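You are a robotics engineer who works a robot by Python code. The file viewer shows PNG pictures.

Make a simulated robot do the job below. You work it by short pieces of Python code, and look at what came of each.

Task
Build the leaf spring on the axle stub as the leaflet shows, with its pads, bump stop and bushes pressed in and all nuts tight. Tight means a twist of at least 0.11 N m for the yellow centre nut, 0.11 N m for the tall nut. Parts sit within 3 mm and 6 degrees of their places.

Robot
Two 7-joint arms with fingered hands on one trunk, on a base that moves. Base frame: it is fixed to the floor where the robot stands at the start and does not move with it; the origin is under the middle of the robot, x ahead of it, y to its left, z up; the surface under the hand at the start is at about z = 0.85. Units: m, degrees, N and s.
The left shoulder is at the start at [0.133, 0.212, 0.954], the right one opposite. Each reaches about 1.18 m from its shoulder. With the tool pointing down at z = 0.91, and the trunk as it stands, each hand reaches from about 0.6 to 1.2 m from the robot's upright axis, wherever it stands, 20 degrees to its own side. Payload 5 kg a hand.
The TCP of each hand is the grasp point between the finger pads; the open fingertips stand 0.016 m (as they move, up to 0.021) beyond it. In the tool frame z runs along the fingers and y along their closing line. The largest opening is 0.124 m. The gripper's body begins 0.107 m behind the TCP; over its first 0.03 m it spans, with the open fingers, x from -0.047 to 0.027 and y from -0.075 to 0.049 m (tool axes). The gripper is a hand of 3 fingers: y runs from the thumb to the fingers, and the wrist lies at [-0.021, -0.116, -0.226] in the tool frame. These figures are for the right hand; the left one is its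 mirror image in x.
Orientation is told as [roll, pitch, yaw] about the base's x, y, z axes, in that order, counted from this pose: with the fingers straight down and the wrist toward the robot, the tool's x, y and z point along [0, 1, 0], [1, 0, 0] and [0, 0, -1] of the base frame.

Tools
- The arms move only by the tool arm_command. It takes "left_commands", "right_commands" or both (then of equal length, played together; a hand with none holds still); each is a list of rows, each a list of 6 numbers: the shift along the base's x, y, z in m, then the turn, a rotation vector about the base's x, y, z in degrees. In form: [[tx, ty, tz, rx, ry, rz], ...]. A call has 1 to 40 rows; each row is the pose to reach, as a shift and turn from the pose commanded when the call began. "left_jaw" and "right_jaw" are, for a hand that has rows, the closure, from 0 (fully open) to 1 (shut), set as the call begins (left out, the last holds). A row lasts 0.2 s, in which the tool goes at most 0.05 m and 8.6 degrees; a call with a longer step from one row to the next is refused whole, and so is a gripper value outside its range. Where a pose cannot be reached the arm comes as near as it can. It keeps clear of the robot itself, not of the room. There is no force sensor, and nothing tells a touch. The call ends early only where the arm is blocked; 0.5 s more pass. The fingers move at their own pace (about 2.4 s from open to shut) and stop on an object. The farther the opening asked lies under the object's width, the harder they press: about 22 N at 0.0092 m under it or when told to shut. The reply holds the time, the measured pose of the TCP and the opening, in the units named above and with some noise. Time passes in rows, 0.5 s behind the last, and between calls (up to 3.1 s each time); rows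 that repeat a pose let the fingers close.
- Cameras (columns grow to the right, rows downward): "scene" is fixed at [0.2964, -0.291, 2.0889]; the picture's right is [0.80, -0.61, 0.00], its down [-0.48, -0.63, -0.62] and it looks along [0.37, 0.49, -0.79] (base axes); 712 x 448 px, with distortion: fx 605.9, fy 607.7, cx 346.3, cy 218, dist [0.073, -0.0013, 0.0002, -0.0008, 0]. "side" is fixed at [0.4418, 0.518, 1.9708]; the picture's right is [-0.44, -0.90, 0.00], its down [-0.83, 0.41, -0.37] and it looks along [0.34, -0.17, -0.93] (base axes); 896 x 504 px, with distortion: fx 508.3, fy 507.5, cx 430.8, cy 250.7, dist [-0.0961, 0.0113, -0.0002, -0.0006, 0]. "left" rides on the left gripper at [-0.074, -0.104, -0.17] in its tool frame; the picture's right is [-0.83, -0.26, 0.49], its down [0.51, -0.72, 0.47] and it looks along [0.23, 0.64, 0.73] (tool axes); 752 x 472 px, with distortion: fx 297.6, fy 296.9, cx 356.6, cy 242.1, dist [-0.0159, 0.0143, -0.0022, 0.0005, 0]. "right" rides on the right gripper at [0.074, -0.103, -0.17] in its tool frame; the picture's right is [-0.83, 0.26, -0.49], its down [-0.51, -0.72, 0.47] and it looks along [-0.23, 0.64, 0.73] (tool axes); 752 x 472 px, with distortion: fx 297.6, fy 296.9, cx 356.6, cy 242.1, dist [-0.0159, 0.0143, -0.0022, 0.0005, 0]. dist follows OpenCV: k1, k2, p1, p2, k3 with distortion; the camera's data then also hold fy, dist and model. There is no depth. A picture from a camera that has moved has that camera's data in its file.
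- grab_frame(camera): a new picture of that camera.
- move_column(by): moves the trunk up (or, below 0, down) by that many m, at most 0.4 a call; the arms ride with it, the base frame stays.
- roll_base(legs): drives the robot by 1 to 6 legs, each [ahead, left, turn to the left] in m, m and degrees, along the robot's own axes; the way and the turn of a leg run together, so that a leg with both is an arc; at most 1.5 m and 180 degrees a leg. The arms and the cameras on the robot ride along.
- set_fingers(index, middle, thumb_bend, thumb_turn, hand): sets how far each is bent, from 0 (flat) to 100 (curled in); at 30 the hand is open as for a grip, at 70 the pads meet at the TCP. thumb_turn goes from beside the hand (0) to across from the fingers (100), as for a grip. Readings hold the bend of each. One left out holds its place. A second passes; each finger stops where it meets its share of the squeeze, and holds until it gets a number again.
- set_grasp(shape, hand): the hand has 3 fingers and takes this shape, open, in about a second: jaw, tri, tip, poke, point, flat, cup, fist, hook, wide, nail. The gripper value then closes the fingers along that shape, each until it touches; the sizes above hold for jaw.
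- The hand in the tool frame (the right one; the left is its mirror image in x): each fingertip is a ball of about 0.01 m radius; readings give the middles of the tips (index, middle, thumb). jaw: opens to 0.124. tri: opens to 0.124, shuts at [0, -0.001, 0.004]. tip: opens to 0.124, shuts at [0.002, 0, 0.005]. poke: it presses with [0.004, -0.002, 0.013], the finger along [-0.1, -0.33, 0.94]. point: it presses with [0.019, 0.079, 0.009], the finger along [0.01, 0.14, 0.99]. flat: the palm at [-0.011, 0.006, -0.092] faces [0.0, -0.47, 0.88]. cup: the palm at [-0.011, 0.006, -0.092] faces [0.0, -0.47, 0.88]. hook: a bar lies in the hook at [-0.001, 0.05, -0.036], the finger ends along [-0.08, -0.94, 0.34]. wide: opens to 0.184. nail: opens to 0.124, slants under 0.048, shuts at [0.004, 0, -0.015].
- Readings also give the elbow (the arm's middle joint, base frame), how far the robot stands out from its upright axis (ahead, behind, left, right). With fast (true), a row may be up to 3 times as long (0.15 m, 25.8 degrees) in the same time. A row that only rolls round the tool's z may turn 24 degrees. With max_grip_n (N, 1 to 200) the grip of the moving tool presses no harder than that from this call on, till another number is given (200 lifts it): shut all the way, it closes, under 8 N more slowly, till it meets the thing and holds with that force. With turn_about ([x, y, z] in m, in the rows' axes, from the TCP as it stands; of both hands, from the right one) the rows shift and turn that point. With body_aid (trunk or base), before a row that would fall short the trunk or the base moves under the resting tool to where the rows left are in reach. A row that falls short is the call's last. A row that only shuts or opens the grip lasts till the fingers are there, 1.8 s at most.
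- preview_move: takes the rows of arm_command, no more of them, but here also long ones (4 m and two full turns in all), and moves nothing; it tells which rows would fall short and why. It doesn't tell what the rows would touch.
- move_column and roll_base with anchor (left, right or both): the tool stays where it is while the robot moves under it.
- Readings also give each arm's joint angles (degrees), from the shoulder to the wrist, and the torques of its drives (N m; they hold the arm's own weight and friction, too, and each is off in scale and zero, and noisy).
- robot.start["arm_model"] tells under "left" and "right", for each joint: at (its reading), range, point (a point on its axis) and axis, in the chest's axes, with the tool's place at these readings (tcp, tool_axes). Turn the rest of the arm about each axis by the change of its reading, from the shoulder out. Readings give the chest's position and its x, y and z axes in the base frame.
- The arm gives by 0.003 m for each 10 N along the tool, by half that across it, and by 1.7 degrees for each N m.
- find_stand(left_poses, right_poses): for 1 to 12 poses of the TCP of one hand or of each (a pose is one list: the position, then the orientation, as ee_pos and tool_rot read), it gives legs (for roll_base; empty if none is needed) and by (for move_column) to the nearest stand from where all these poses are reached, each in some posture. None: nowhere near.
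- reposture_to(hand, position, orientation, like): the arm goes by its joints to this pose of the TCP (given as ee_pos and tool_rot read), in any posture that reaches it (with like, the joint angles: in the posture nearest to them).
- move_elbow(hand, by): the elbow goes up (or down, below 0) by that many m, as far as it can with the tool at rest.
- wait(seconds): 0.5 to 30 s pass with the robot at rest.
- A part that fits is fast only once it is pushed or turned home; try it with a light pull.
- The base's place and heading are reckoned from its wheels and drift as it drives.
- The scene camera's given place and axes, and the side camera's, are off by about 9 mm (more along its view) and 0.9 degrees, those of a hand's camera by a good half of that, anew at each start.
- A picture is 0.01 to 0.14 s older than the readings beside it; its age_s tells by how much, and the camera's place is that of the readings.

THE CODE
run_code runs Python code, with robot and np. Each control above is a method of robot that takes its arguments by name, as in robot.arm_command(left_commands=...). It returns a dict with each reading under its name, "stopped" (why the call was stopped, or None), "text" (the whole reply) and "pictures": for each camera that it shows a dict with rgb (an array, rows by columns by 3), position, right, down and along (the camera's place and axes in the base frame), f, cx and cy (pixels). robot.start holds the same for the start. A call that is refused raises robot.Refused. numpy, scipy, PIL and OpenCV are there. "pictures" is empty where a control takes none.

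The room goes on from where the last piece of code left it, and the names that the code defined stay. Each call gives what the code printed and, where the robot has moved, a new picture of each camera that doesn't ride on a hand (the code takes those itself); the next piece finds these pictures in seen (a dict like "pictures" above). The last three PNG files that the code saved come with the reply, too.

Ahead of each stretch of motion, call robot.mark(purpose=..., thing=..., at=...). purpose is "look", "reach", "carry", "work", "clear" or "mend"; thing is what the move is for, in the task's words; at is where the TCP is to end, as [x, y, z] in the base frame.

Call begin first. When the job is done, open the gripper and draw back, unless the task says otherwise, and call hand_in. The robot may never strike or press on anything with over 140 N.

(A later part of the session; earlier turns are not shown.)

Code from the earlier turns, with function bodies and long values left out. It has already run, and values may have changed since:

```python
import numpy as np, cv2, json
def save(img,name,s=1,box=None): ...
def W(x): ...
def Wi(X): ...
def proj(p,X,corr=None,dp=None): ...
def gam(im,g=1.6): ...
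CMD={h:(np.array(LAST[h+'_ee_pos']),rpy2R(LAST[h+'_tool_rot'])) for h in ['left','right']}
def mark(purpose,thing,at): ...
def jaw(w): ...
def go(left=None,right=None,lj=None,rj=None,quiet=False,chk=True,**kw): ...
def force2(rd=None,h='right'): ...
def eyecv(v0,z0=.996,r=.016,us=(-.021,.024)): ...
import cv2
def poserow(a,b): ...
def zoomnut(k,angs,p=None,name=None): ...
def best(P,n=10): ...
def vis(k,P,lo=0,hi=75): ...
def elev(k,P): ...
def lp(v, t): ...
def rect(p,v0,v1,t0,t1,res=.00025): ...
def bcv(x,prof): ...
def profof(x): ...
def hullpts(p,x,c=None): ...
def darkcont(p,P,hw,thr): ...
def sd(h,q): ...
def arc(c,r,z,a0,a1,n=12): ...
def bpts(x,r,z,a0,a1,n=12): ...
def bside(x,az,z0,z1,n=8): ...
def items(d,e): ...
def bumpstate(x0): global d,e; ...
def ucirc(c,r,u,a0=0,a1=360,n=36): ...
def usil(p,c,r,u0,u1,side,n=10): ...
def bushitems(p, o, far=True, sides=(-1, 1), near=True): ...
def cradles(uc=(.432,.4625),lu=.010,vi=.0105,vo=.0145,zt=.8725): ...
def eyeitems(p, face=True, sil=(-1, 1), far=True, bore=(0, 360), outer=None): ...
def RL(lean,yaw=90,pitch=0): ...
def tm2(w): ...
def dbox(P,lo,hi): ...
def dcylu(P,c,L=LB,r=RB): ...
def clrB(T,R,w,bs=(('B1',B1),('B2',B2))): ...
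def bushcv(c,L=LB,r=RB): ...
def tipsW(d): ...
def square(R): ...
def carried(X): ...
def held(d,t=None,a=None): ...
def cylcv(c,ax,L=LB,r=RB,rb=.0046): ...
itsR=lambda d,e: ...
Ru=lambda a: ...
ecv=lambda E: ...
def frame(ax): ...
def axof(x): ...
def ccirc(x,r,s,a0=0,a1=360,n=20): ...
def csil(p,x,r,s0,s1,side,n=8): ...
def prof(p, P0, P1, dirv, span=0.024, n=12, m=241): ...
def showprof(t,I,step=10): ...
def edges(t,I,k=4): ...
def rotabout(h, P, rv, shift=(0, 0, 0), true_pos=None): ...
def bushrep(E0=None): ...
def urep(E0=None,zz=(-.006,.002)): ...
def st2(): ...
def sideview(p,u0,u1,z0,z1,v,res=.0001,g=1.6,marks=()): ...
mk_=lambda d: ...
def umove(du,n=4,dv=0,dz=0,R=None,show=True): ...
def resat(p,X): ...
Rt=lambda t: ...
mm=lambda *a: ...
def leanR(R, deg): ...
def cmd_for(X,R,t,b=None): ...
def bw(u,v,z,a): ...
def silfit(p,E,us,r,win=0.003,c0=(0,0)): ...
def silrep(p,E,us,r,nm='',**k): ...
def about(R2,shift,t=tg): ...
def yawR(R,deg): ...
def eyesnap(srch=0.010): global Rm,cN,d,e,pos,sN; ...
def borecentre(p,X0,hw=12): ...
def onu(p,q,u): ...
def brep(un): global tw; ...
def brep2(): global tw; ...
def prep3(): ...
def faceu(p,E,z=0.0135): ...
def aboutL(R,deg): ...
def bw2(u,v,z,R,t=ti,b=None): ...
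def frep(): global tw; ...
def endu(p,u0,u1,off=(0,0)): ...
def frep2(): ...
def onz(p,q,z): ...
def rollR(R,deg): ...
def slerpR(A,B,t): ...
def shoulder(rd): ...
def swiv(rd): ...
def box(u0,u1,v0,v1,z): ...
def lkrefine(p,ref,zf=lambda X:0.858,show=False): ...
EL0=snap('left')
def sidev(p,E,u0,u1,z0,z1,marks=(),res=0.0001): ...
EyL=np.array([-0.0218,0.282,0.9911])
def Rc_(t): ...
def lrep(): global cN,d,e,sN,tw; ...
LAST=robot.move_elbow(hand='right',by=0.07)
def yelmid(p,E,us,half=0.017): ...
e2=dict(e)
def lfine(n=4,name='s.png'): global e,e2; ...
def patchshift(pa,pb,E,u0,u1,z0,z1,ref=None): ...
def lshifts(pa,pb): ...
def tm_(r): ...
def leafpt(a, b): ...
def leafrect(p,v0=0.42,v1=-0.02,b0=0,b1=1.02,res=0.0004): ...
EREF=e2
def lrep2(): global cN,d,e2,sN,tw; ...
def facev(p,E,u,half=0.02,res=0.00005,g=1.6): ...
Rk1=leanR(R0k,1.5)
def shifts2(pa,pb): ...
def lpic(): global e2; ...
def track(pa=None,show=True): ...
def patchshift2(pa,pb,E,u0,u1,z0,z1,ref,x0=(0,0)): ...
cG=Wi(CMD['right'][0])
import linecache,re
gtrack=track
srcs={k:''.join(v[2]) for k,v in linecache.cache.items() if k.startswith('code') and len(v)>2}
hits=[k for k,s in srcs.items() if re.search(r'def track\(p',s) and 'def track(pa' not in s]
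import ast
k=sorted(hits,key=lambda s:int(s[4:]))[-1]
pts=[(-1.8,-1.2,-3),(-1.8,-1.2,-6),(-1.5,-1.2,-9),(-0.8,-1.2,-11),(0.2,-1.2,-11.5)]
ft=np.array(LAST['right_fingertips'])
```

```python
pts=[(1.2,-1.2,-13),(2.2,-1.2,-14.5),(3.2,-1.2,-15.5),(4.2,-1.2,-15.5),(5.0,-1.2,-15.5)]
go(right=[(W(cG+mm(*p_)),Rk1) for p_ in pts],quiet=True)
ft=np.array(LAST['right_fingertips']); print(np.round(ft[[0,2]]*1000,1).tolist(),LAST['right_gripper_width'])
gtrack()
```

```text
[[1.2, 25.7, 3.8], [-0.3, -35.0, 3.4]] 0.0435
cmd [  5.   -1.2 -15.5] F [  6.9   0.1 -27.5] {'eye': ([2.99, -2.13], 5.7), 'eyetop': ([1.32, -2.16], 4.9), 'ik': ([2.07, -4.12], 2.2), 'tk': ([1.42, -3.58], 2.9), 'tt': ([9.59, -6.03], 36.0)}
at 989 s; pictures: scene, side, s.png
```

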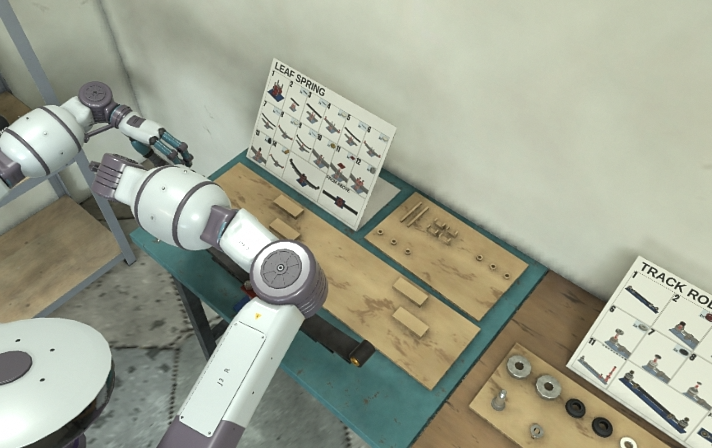

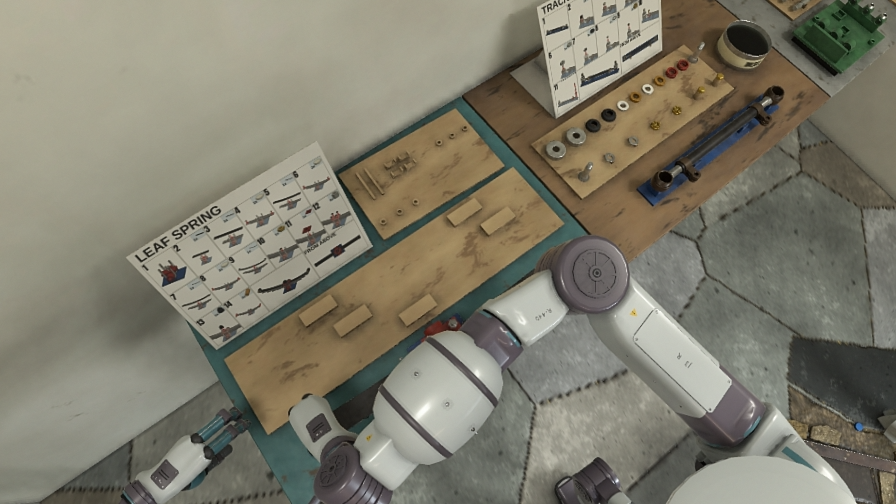

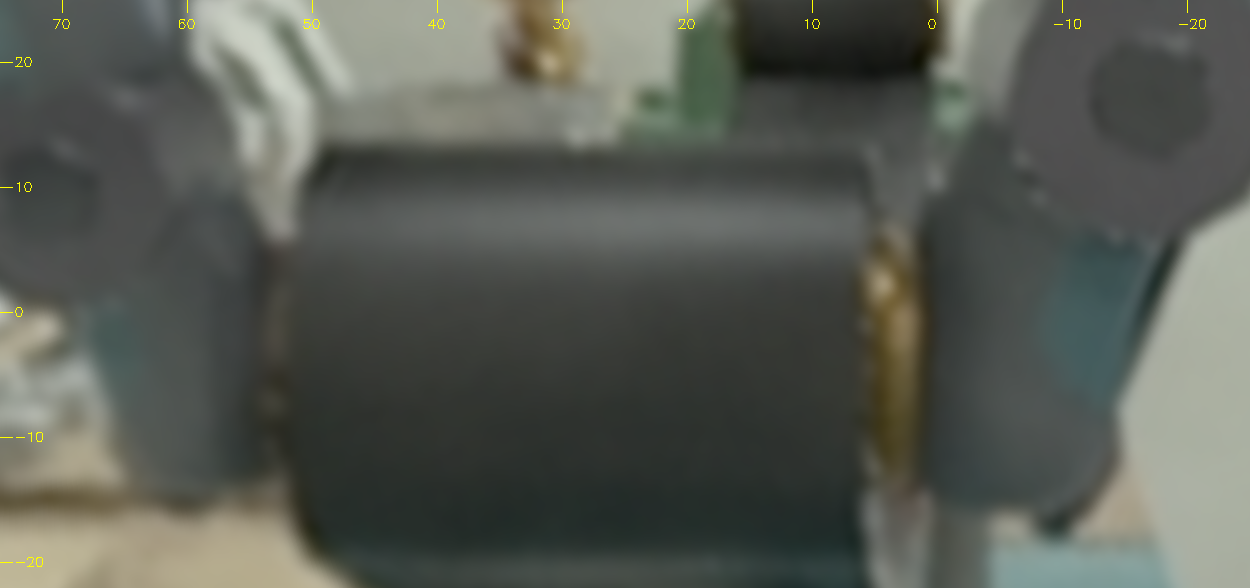

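```python
c=proj(EREF,W(np.array([mm(0,0,900)])))[0]; print(c)
box=(c[0]-75,c[1]-70,c[0]+75,c[1]+45)
def crop(p,box,s=5):
    x0,y0,x1,y1=[int(round(t)) for t in box]
    return cv2.resize(np.clip(gam(p['rgb'],1.6),0,255).astype(np.uint8)[y0:y1,x0:x1],None,fx=s,fy=s,interpolation=cv2.INTER_LANCZOS4)
save(np.hstack([crop(EREF,box),crop(e2,box)]),'a.png')
Eb=mm(0,0,900)
for nm,b in [('base l',(30,75,-60,-35)),('base r',(-75,-30,-60,-35)),('tube r',(-75,-35,-35,0)),('tube l',(35,75,-35,0)),('plate r',(-55,-30,30,70))]:
    print(nm,patchshift2(EREF,e2,Eb,*b,ref=EREF,x0=(0.1,0.1)))
```

```text
[474.2303 160.9143]
base l (array([ 2.34, -1.89]), 2.1)
base r (array([ 2.2, -2. ]), 5.0)
tube r (array([ 2.47, -0.47]), 3.6)
tube l (array([ 2.91, -2.62]), 6.4)
plate r (array([-0.07, -4.58]), 17.9)
at 989 s; pictures: a.png
```

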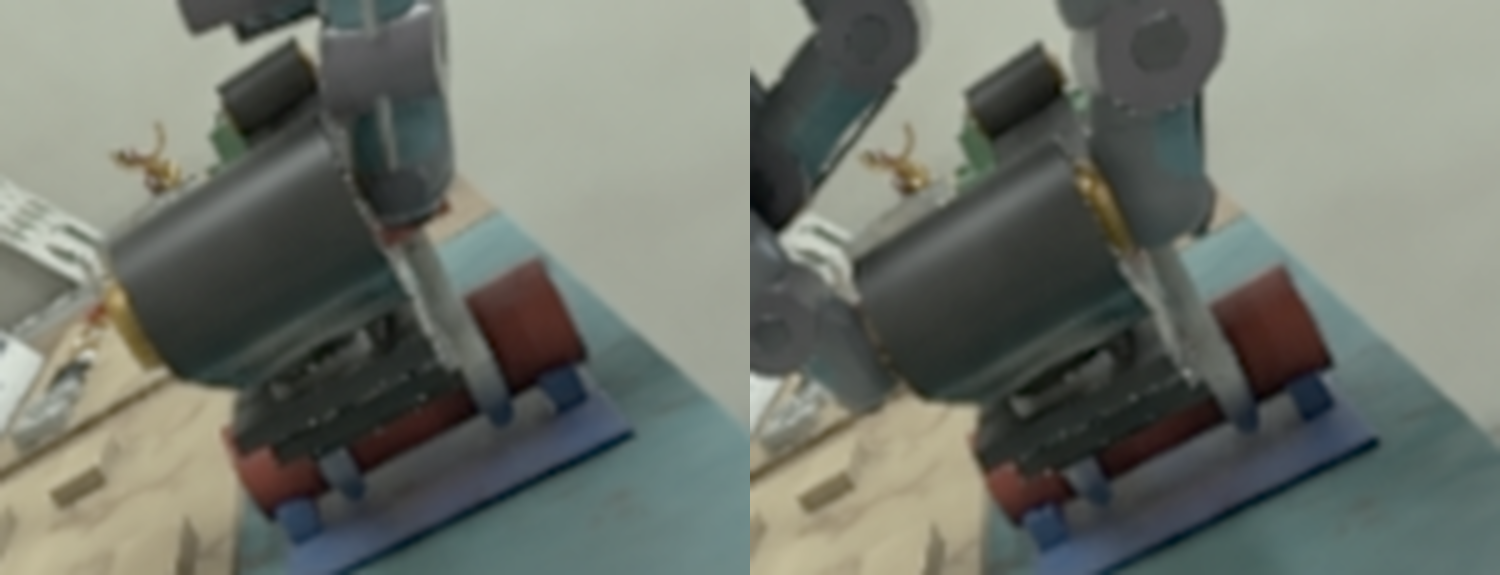

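```python
pts=[(6,-1.2,-15.8),(7,-1.2,-16.1),(8,-1.2,-16.4),(8.6,-1.2,-16.5)]
go(right=[(W(cG+mm(*p_)),Rk1) for p_ in pts],quiet=True)
ft=np.array(LAST['right_fingertips']); print(np.round(ft[[0,2]]*1000,1).tolist(),LAST['right_gripper_width'])
gtrack()
```

```text
[[2.4, 21.6, 3.9], [-2.8, -35.3, 2.9]] 0.0393
cmd [  8.6  -1.2 -16.5] F [5.9 0.1 2.5] {'eye': ([-1.48, -2.6], 33.5), 'eyetop': ([0.09, 0.24], 6.9), 'ik': ([4.33, 1.08], 6.9), 'tk': ([9.38, 5.79], 6.2), 'tt': ([11.14, 2.67], 18.0)}
at 991 s; pictures: scene, side, s.png
```

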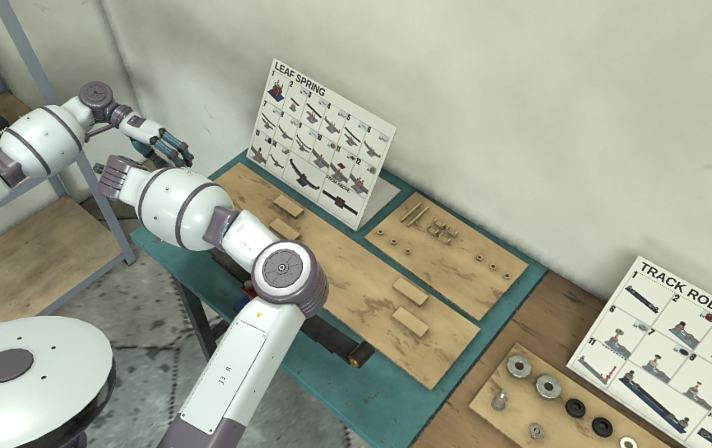

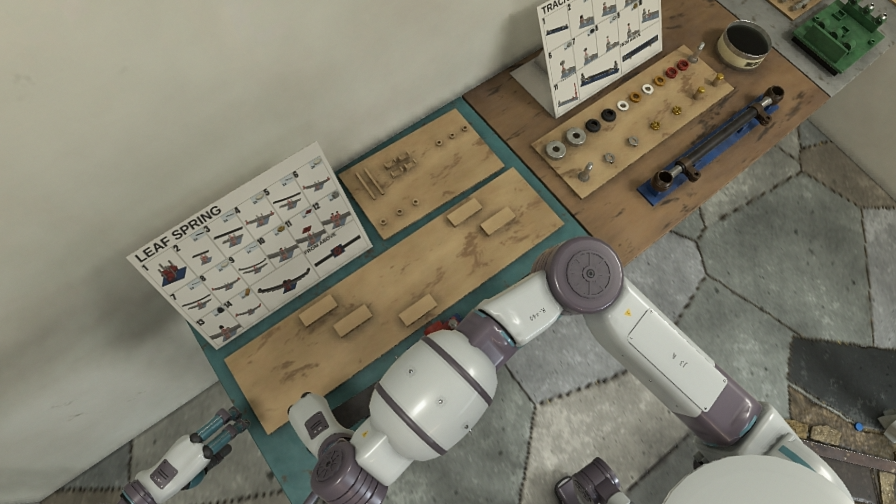

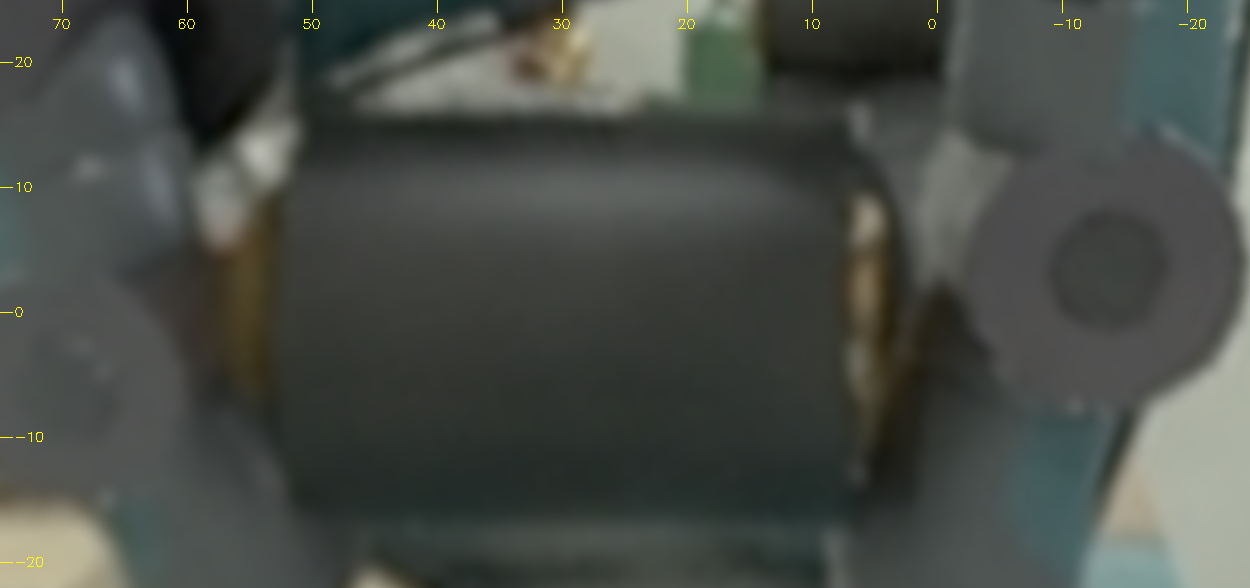

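```python
mark('mend','top leaf',cG+mm(0.6,-1.2,-17.3))
pts=[(7,-1.2,-17),(5,-1.2,-17.3),(3,-1.2,-17.3),(1.6,-1.2,-17.3),(1.0,-1.2,-17.3)]
go(right=[(W(cG+mm(*p_)),Rk1) for p_ in pts],quiet=True)
ft=np.array(LAST['right_fingertips']); print(np.round(ft[[0,2]]*1000,1).tolist(),LAST['right_gripper_width'],force2())
lpic(); save(sidev(e2,EyL,-.035,.085,-.04,.035),'s.png')
for nm,b in [('base l',(30,75,-60,-35)),('base r',(-75,-30,-60,-35))]:
    print(nm,patchshift2(EREF,e2,Eb,*b,ref=EREF,x0=(0.1,0.1)))
```

```text
[[2.6, 23.5, 5.2], [-2.1, -30.7, 3.2]] 0.0353 [-1.9  3.8 13.4]
base l (array([-0.93,  0.22]), 3.3)
base r (array([-0.94,  0.18]), 5.2)
at 992 s; pictures: scene, side, s.png
```

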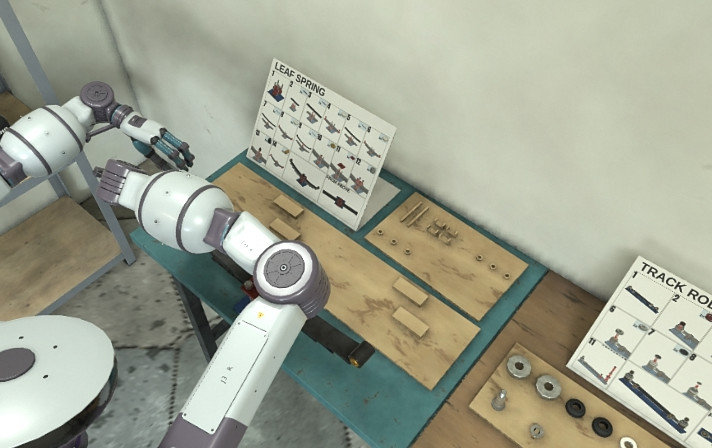

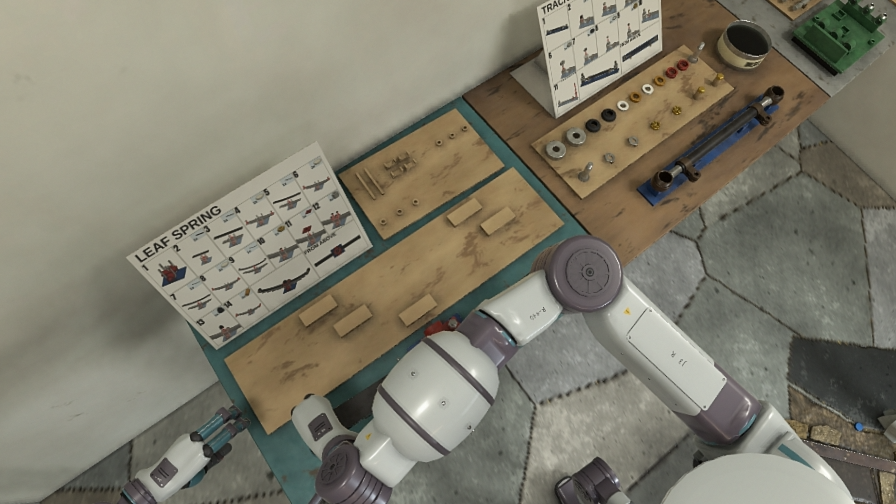

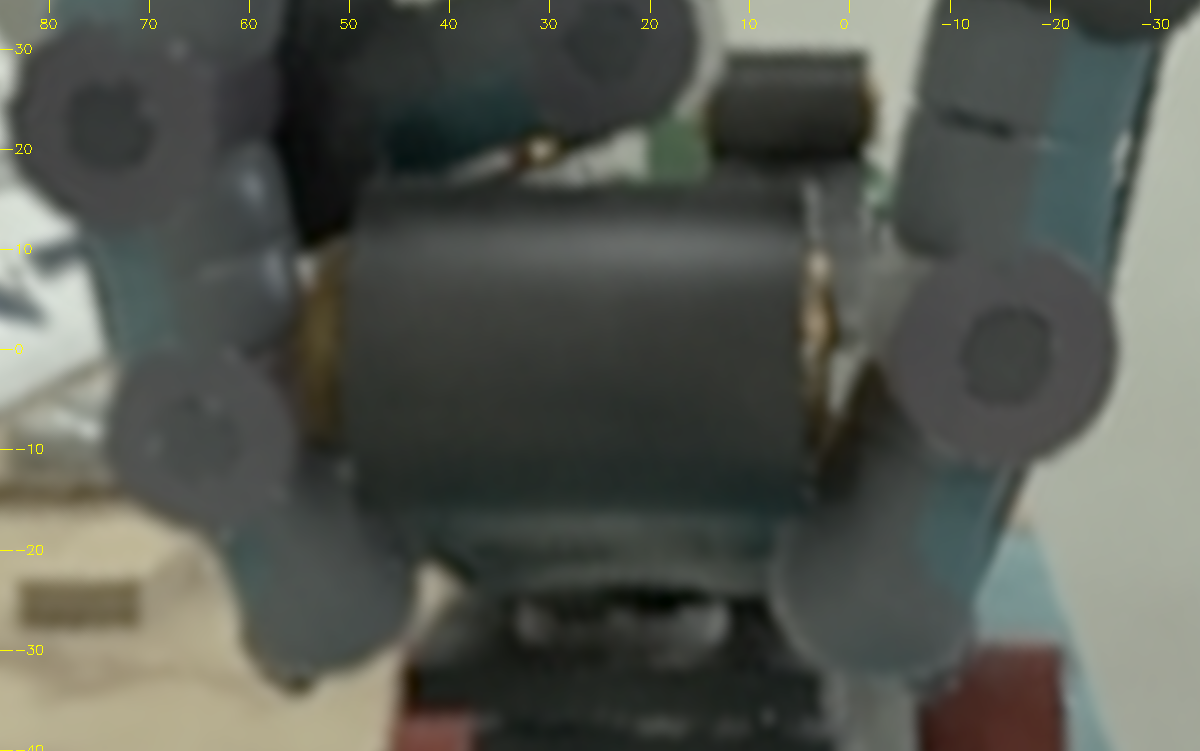

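```python
pts=[(1.5,-1.2,-17.3)]*3+[(3.5,-1.2,-17.3),(4.0,-1.2,-12),(4.0,-1.2,-5),(4.0,-1.2,-1)]
go(right=[(W(cG+mm(*p_)),Rk1) for p_ in pts],rj=jaw(.066),quiet=True)
lrep2(); shifts2(EREF,e2)
for nm,b in [('base l',(30,75,-60,-35)),('base r',(-75,-30,-60,-35))]:
    print(nm,patchshift2(EREF,e2,Eb,*b,ref=EREF,x0=(0.1,0.1)))
save(np.hstack([crop(EREF,box),crop(e2,box)]),'b.png')
```

```text
tipdist 85.9 F [ 0.2  0.  -0.8] [[-0.3, 42.6, 4.4], [0.3, -43.3, 2.9]]
right refined n 9 / 9 dp [ 0.4 -1.2 -2.3] [-0.04 -0.01  0.03] med res 0.29
tips [[72.4, -2.3, 1.5], [-13.5, -1.8, 0.7]] mid [29.5 -2.1  1.1]
reading [29.5 -1.3  5.9] cmd [30.7  1.5  3.9]
{'bg': ([-0.03, -0.16], 5.3), 'r eye': ([-0.68, 0.06], 8.0), 'eye top': ([-0.12, -0.1], 8.4), 'eye far': ([3.02, 0.27], 6.0), 'index': ([-0.09, -0.41], 34.4), 'thumb': ([-0.76, 5.82], 35.6)}
base l (array([-0.06, -0.19]), 2.5)
base r (array([-0.07, -0.18]), 4.4)
at 995 s; pictures: scene, side, s.png, a.png, b.png
```

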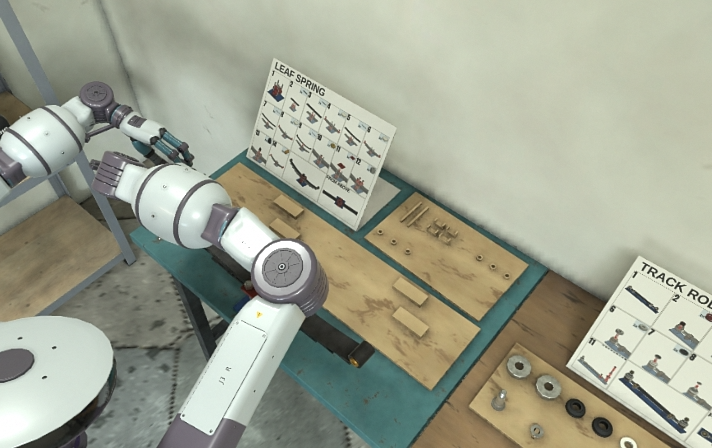

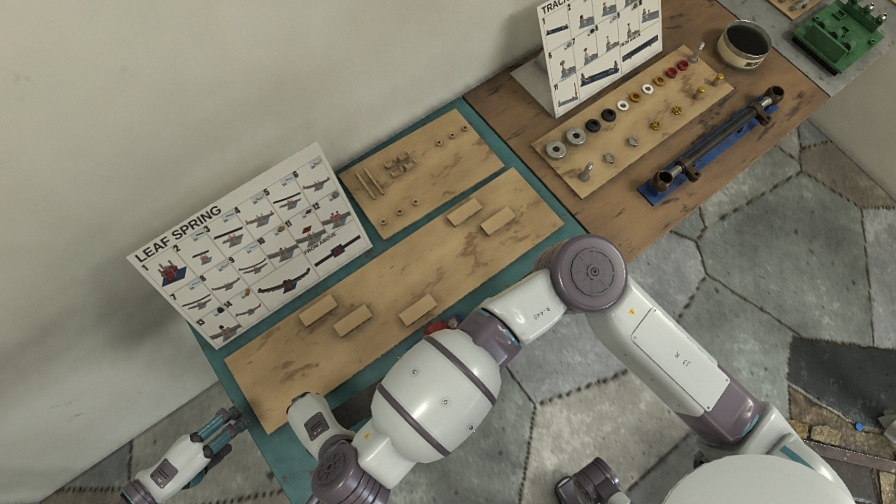

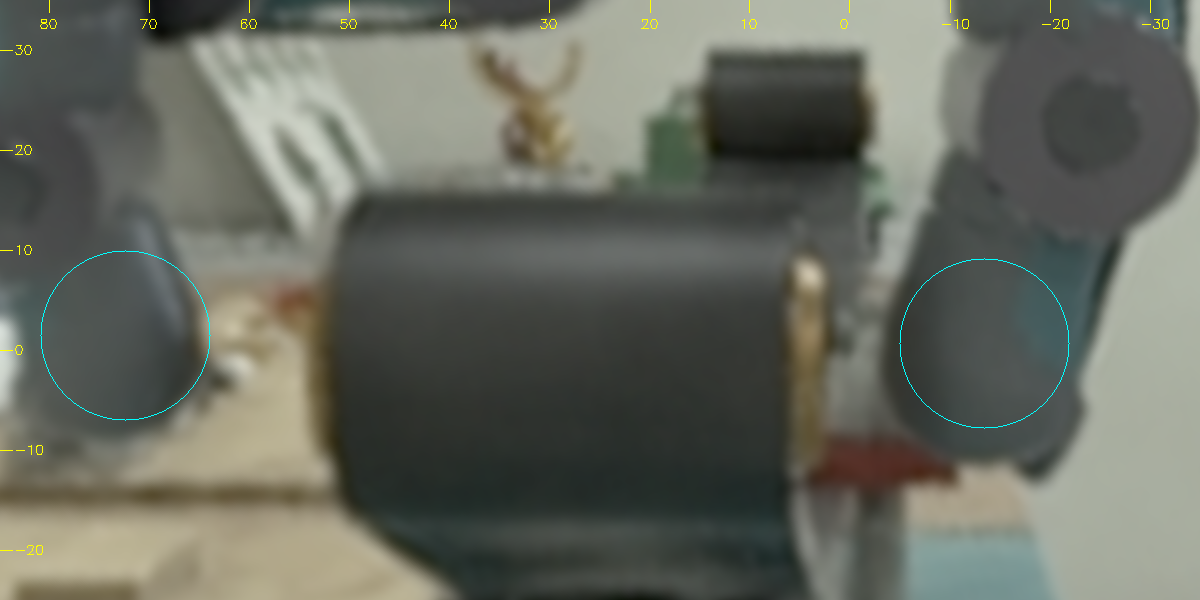

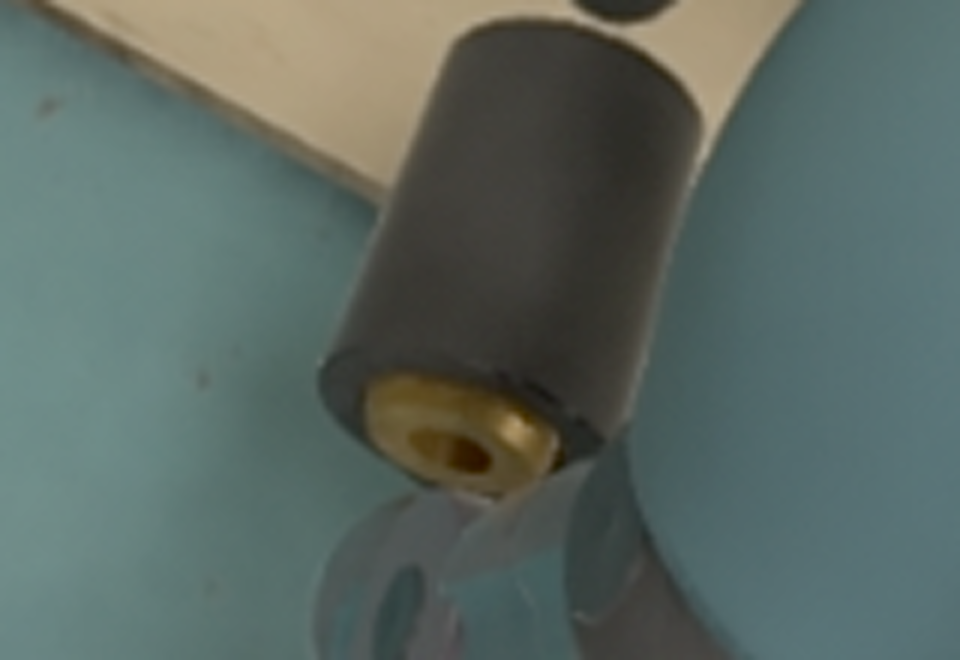

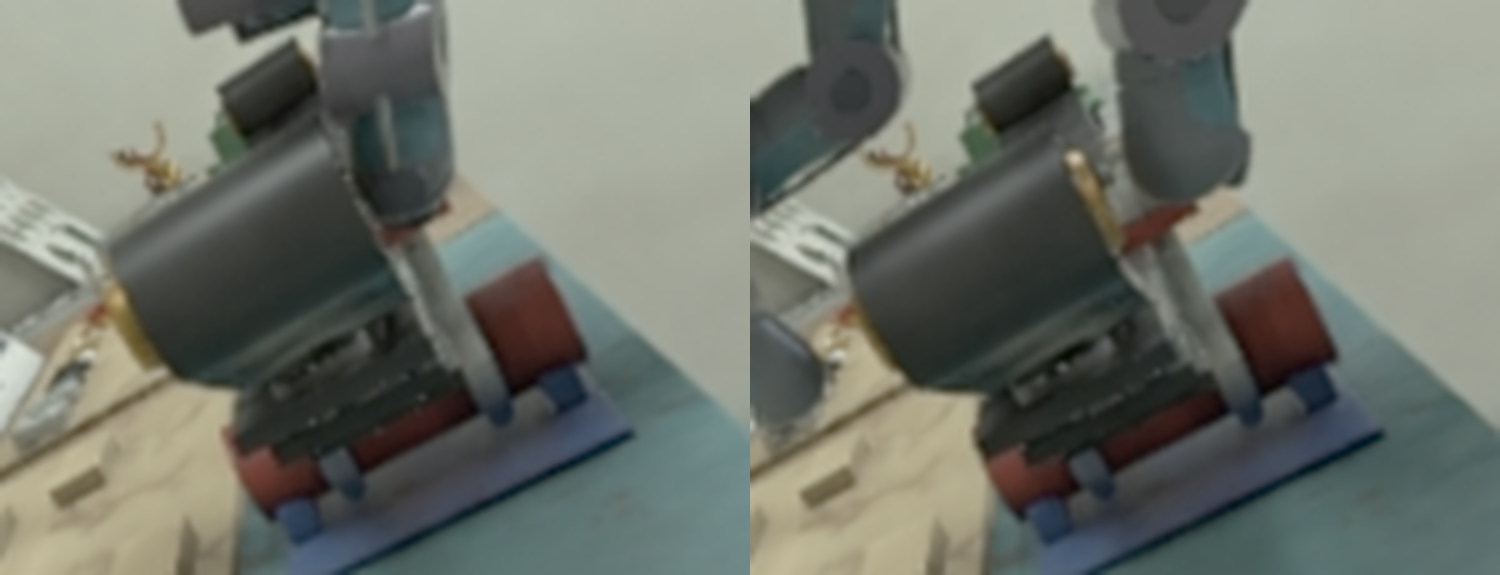

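```python
E4c=mm(0,255,950)
def sv2(p): return sidev(p,E4c,-.04,.04,-.075,.03,res=0.00016)
ELn=dict(EL0)
a=[sv2(EL0),sv2(EREF),sv2(e2)]
im=np.hstack(a); 
im=np.clip(255*(im/255.)**0.75*1.25,0,255).astype(np.uint8)
save(im,'a.png'); print(np.round(Wi(np.array(EL0['position']))*1000,1),np.round(Wi(np.array(EREF['position']))*1000,1))
```

```text
[ -17.5  600.5 1028.8] [ -17.9  599.8 1029.7]
at 995 s; pictures: a.png
```

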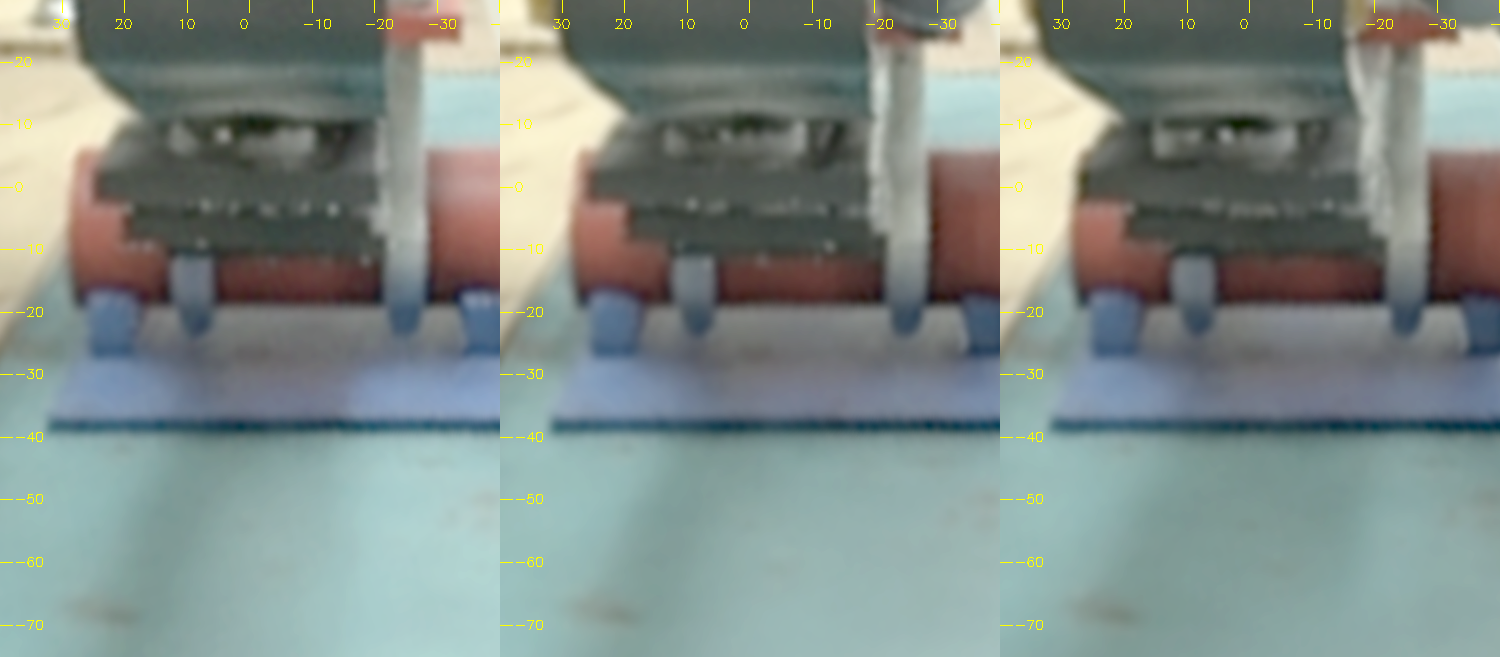

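```python
EB4=e2
mark('work','left bush',cG+mm(-3,-0.7,-2.3))
pts=[(3,-0.9,-1.8)]+[(2.0,-0.7,-2.5)]*6+[(1.0,-0.7,-2.2),(0,-0.7,-2.0),(-0.5,-0.7,-2.0)]
go(right=[(W(cG+mm(*p_)),Rk1) for p_ in pts],rj=1.0,max_grip_n=10,quiet=True)
ft=np.array(LAST['right_fingertips']); print(np.round(ft[[0,2]]*1000,1).tolist(),LAST['right_gripper_width'],force2())
def lstate(name='s.png'):
    lpic()
    cam=np.mean([patchshift2(EREF,e2,Eb,*b,ref=EREF,x0=(0.1,0.1))[0] for b in [(30,75,-60,-35),(-75,-30,-60,-35)]],0)
    print('camera shift',cam,'F',force2(),'cmd',np.round((Wi(CMD['right'][0])-cG)*1000,1))
    save(sidev(e2,EyL,-.025,.075,-.045,.033,res=0.00008),name)
lstate()
```

```text
[[1.4, 29.9, 5.3], [0.3, -33.2, 3.6]] 0.0434 [-0.9 -0.4 -1.4]
camera shift [ 0.05  -0.195] F [-0.9 -0.4 -1.4] cmd [-0.5 -0.7 -2. ]
at 997 s; pictures: scene, side, s.png
```

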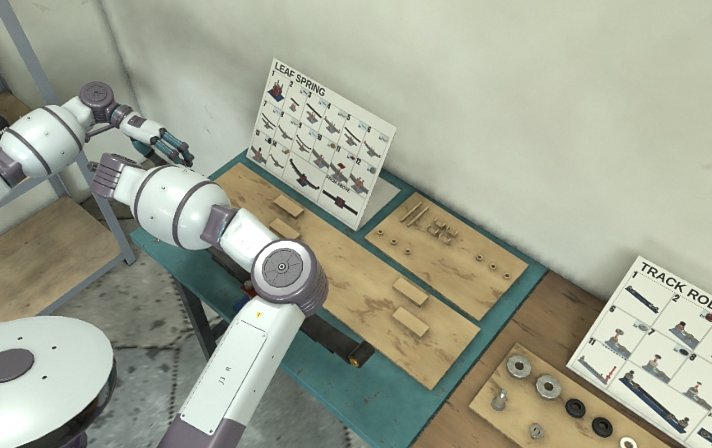

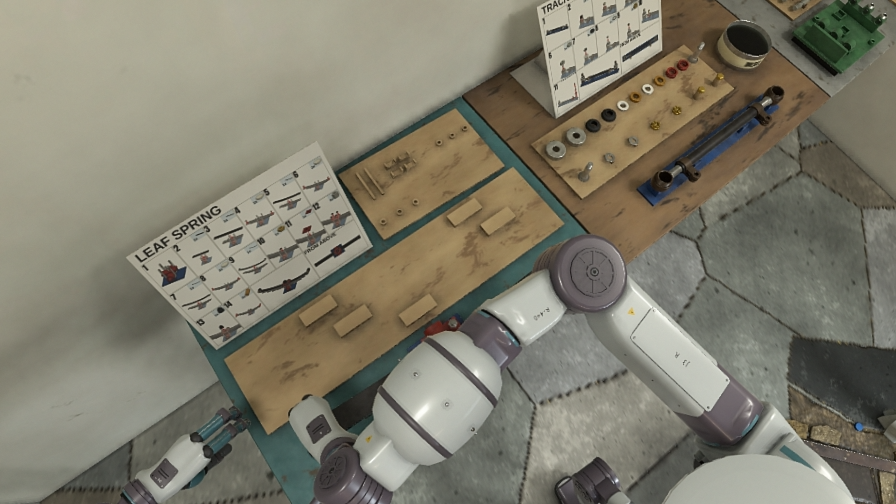

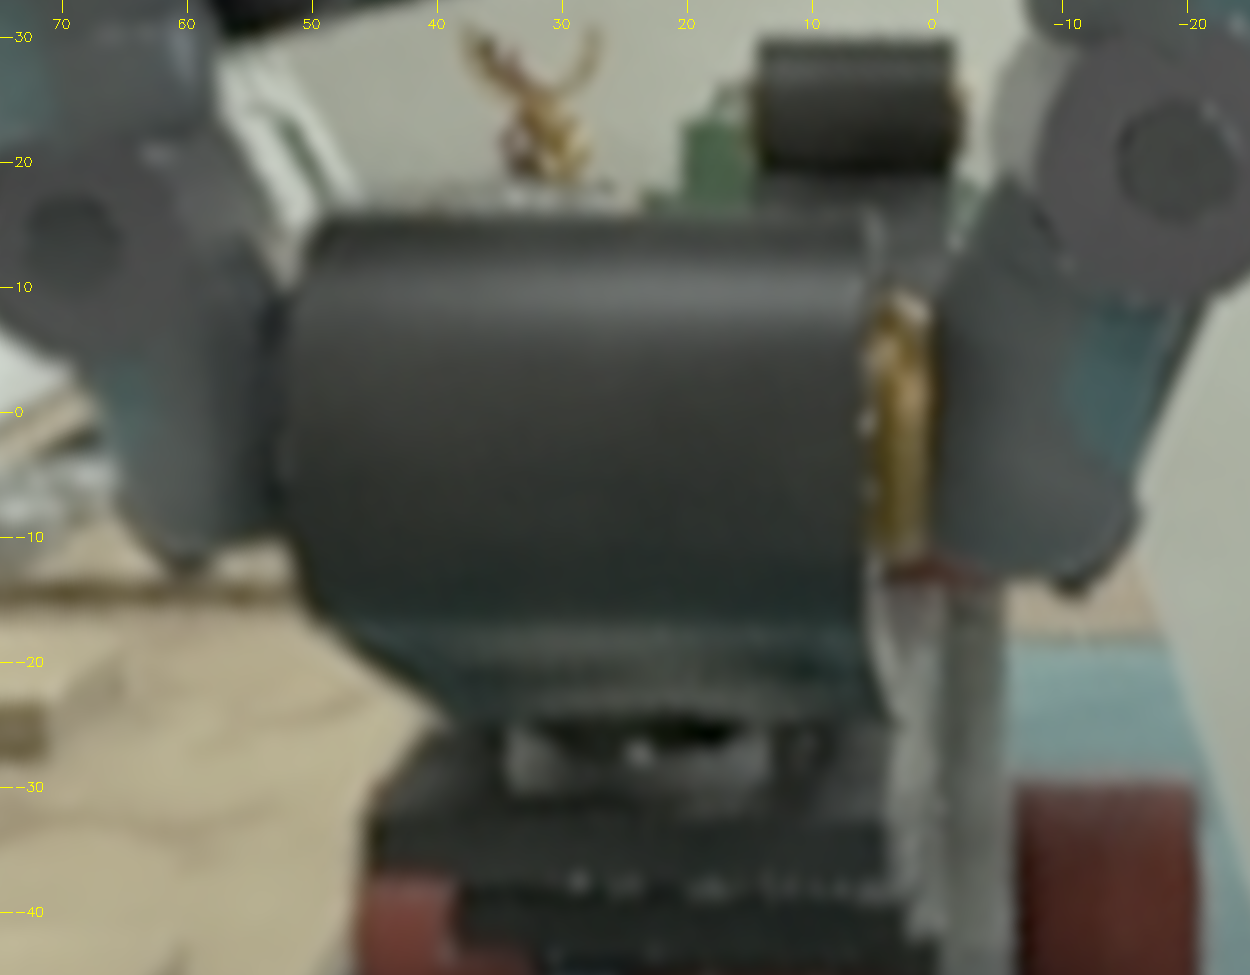

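```python
mark('mend','top leaf',cG+mm(-6.5,-0.7,-5.5))
pts=[(-0.7,-0.7,-4),(-1.5,-0.7,-5.5),(-3,-0.7,-5.5),(-4.5,-0.7,-5.5),(-5.7,-0.7,-5.5),(-6.5,-0.7,-5.5)]
go(right=[(W(cG+mm(*p_)),Rk1) for p_ in pts],quiet=True)
lstate()
```

```text
camera shift [ 0.77 -0.92] F [ 0.4 -0.2 -9.2] cmd [-6.5 -0.7 -5.5]
at 999 s; pictures: scene, side, s.png
```

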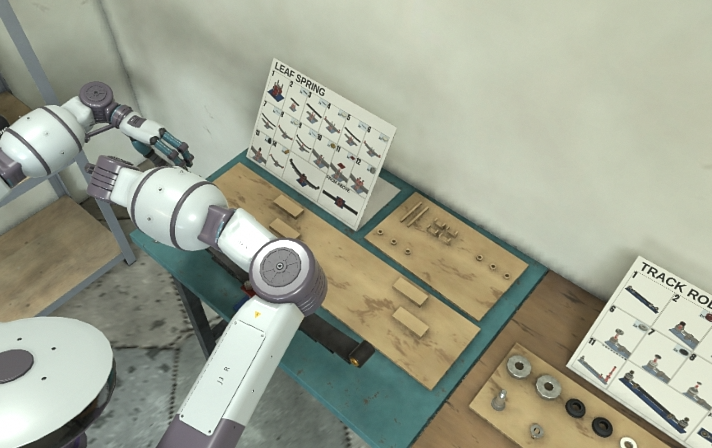

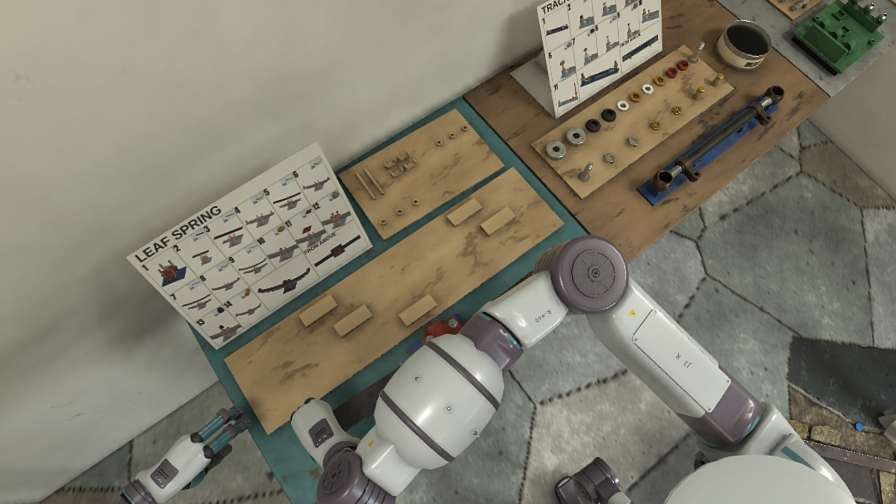

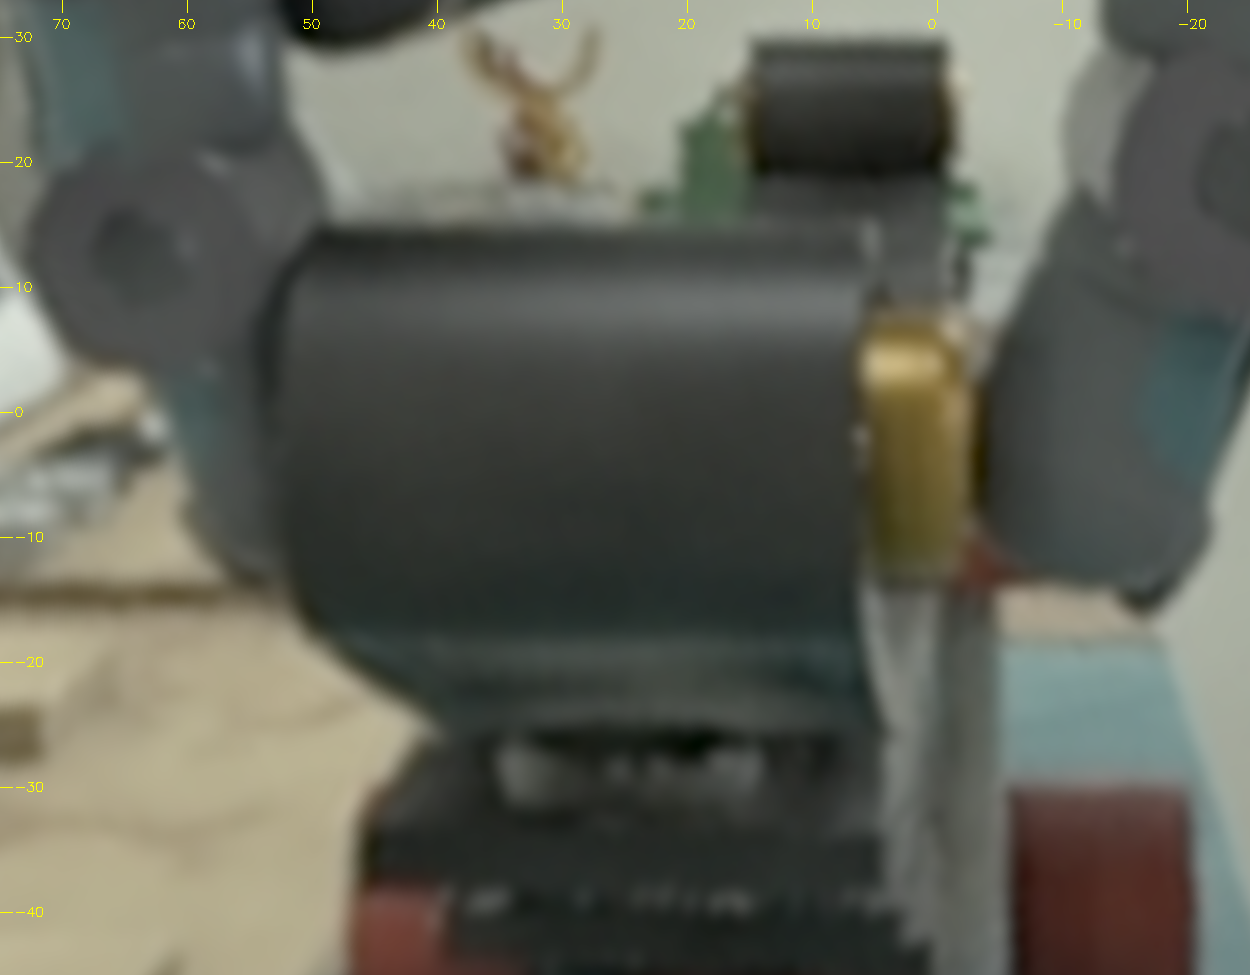

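```python
pts=[(-6.5,-0.7,-3.5),(-7.2,-0.7,-1.5),(-8.5,-0.7,-1.2),(-9.8,-0.7,-1.2),(-11,-0.7,-1.2)]
go(right=[(W(cG+mm(*p_)),Rk1) for p_ in pts],quiet=True)
ft=np.array(LAST['right_fingertips']); print(np.round(ft[[0,2]]*1000,1).tolist(),LAST['right_gripper_width'])
lstate()
```

```text
[[0.8, 33.1, 5.0], [1.3, -32.9, 3.5]] 0.0452
camera shift [-0.18 -0.35] F [-2.5 -0.8 -4.5] cmd [-11.   -0.7  -1.2]
at 1000 s; pictures: scene, side, s.png
```

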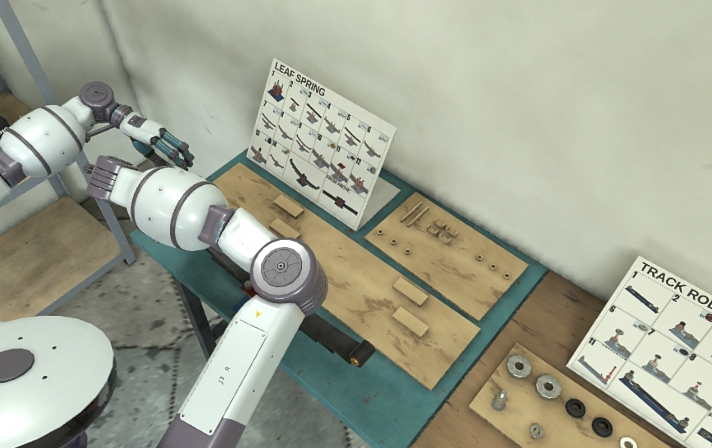

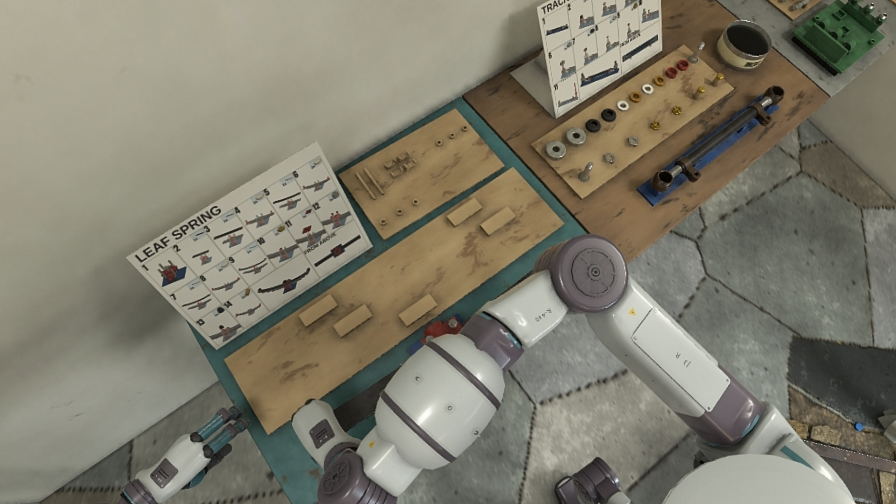

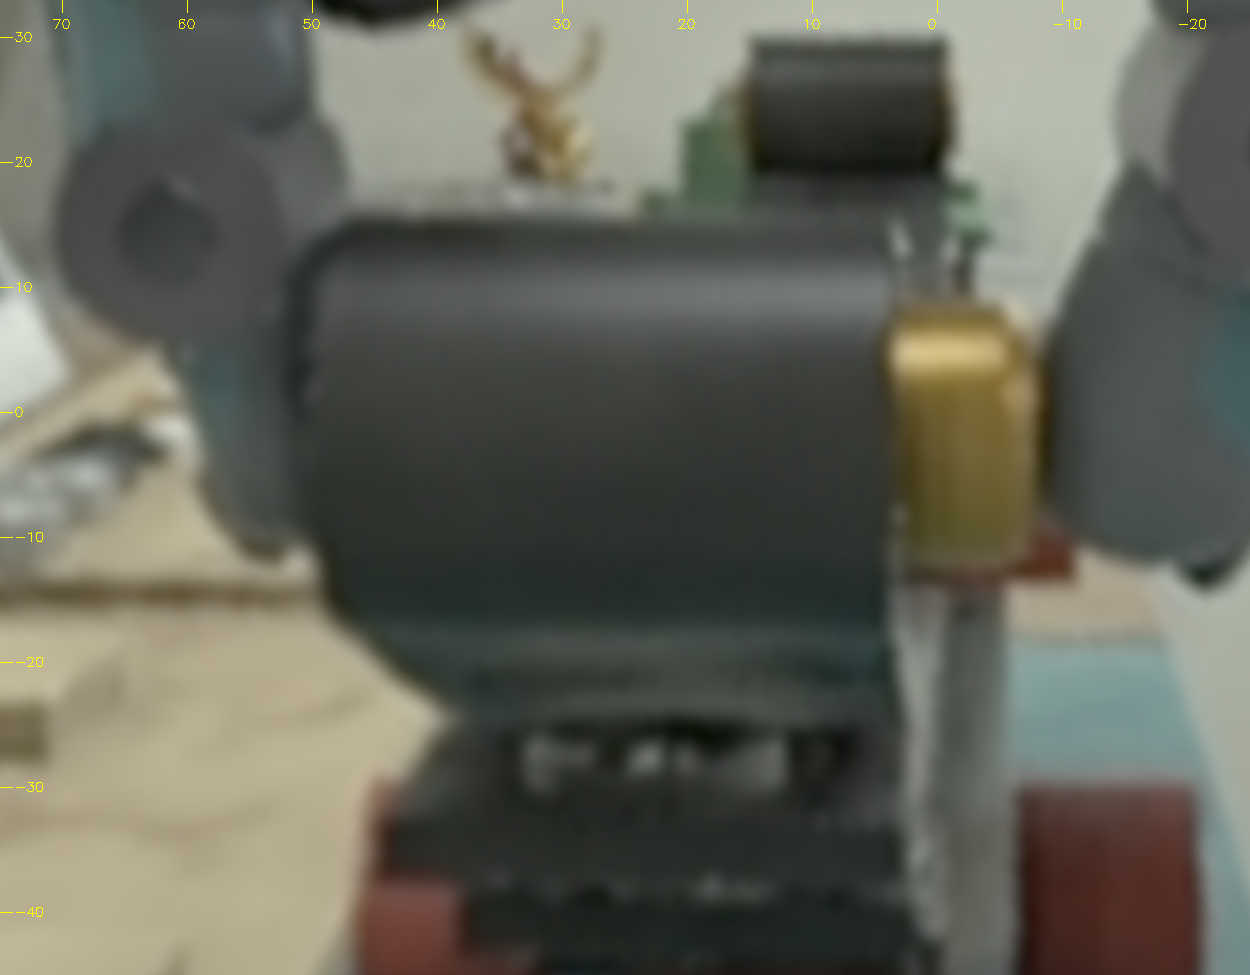

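```python
pts=[(-12,-0.7,-0.6),(-13.1,-0.7,-0.2),(-14.2,-0.7,0)]
go(right=[(W(cG+mm(*p_)),Rk1) for p_ in pts],quiet=True)
ft=np.array(LAST['right_fingertips']); print(np.round(ft[[0,2]]*1000,1).tolist(),LAST['right_gripper_width'])
lstate()
save(np.clip(255*(np.hstack([sv2(EL0),sv2(e2)])/255.)**0.75*1.25,0,255).astype(np.uint8),'a.png')
```

```text
[[0.8, 33.1, 5.0], [1.3, -32.9, 3.5]] 0.0456
camera shift [-0.315  0.095] F [-5.3 -2.  -2.2] cmd [-14.2  -0.7   0. ]
at 1001 s; pictures: scene, side, s.png, a.png
```

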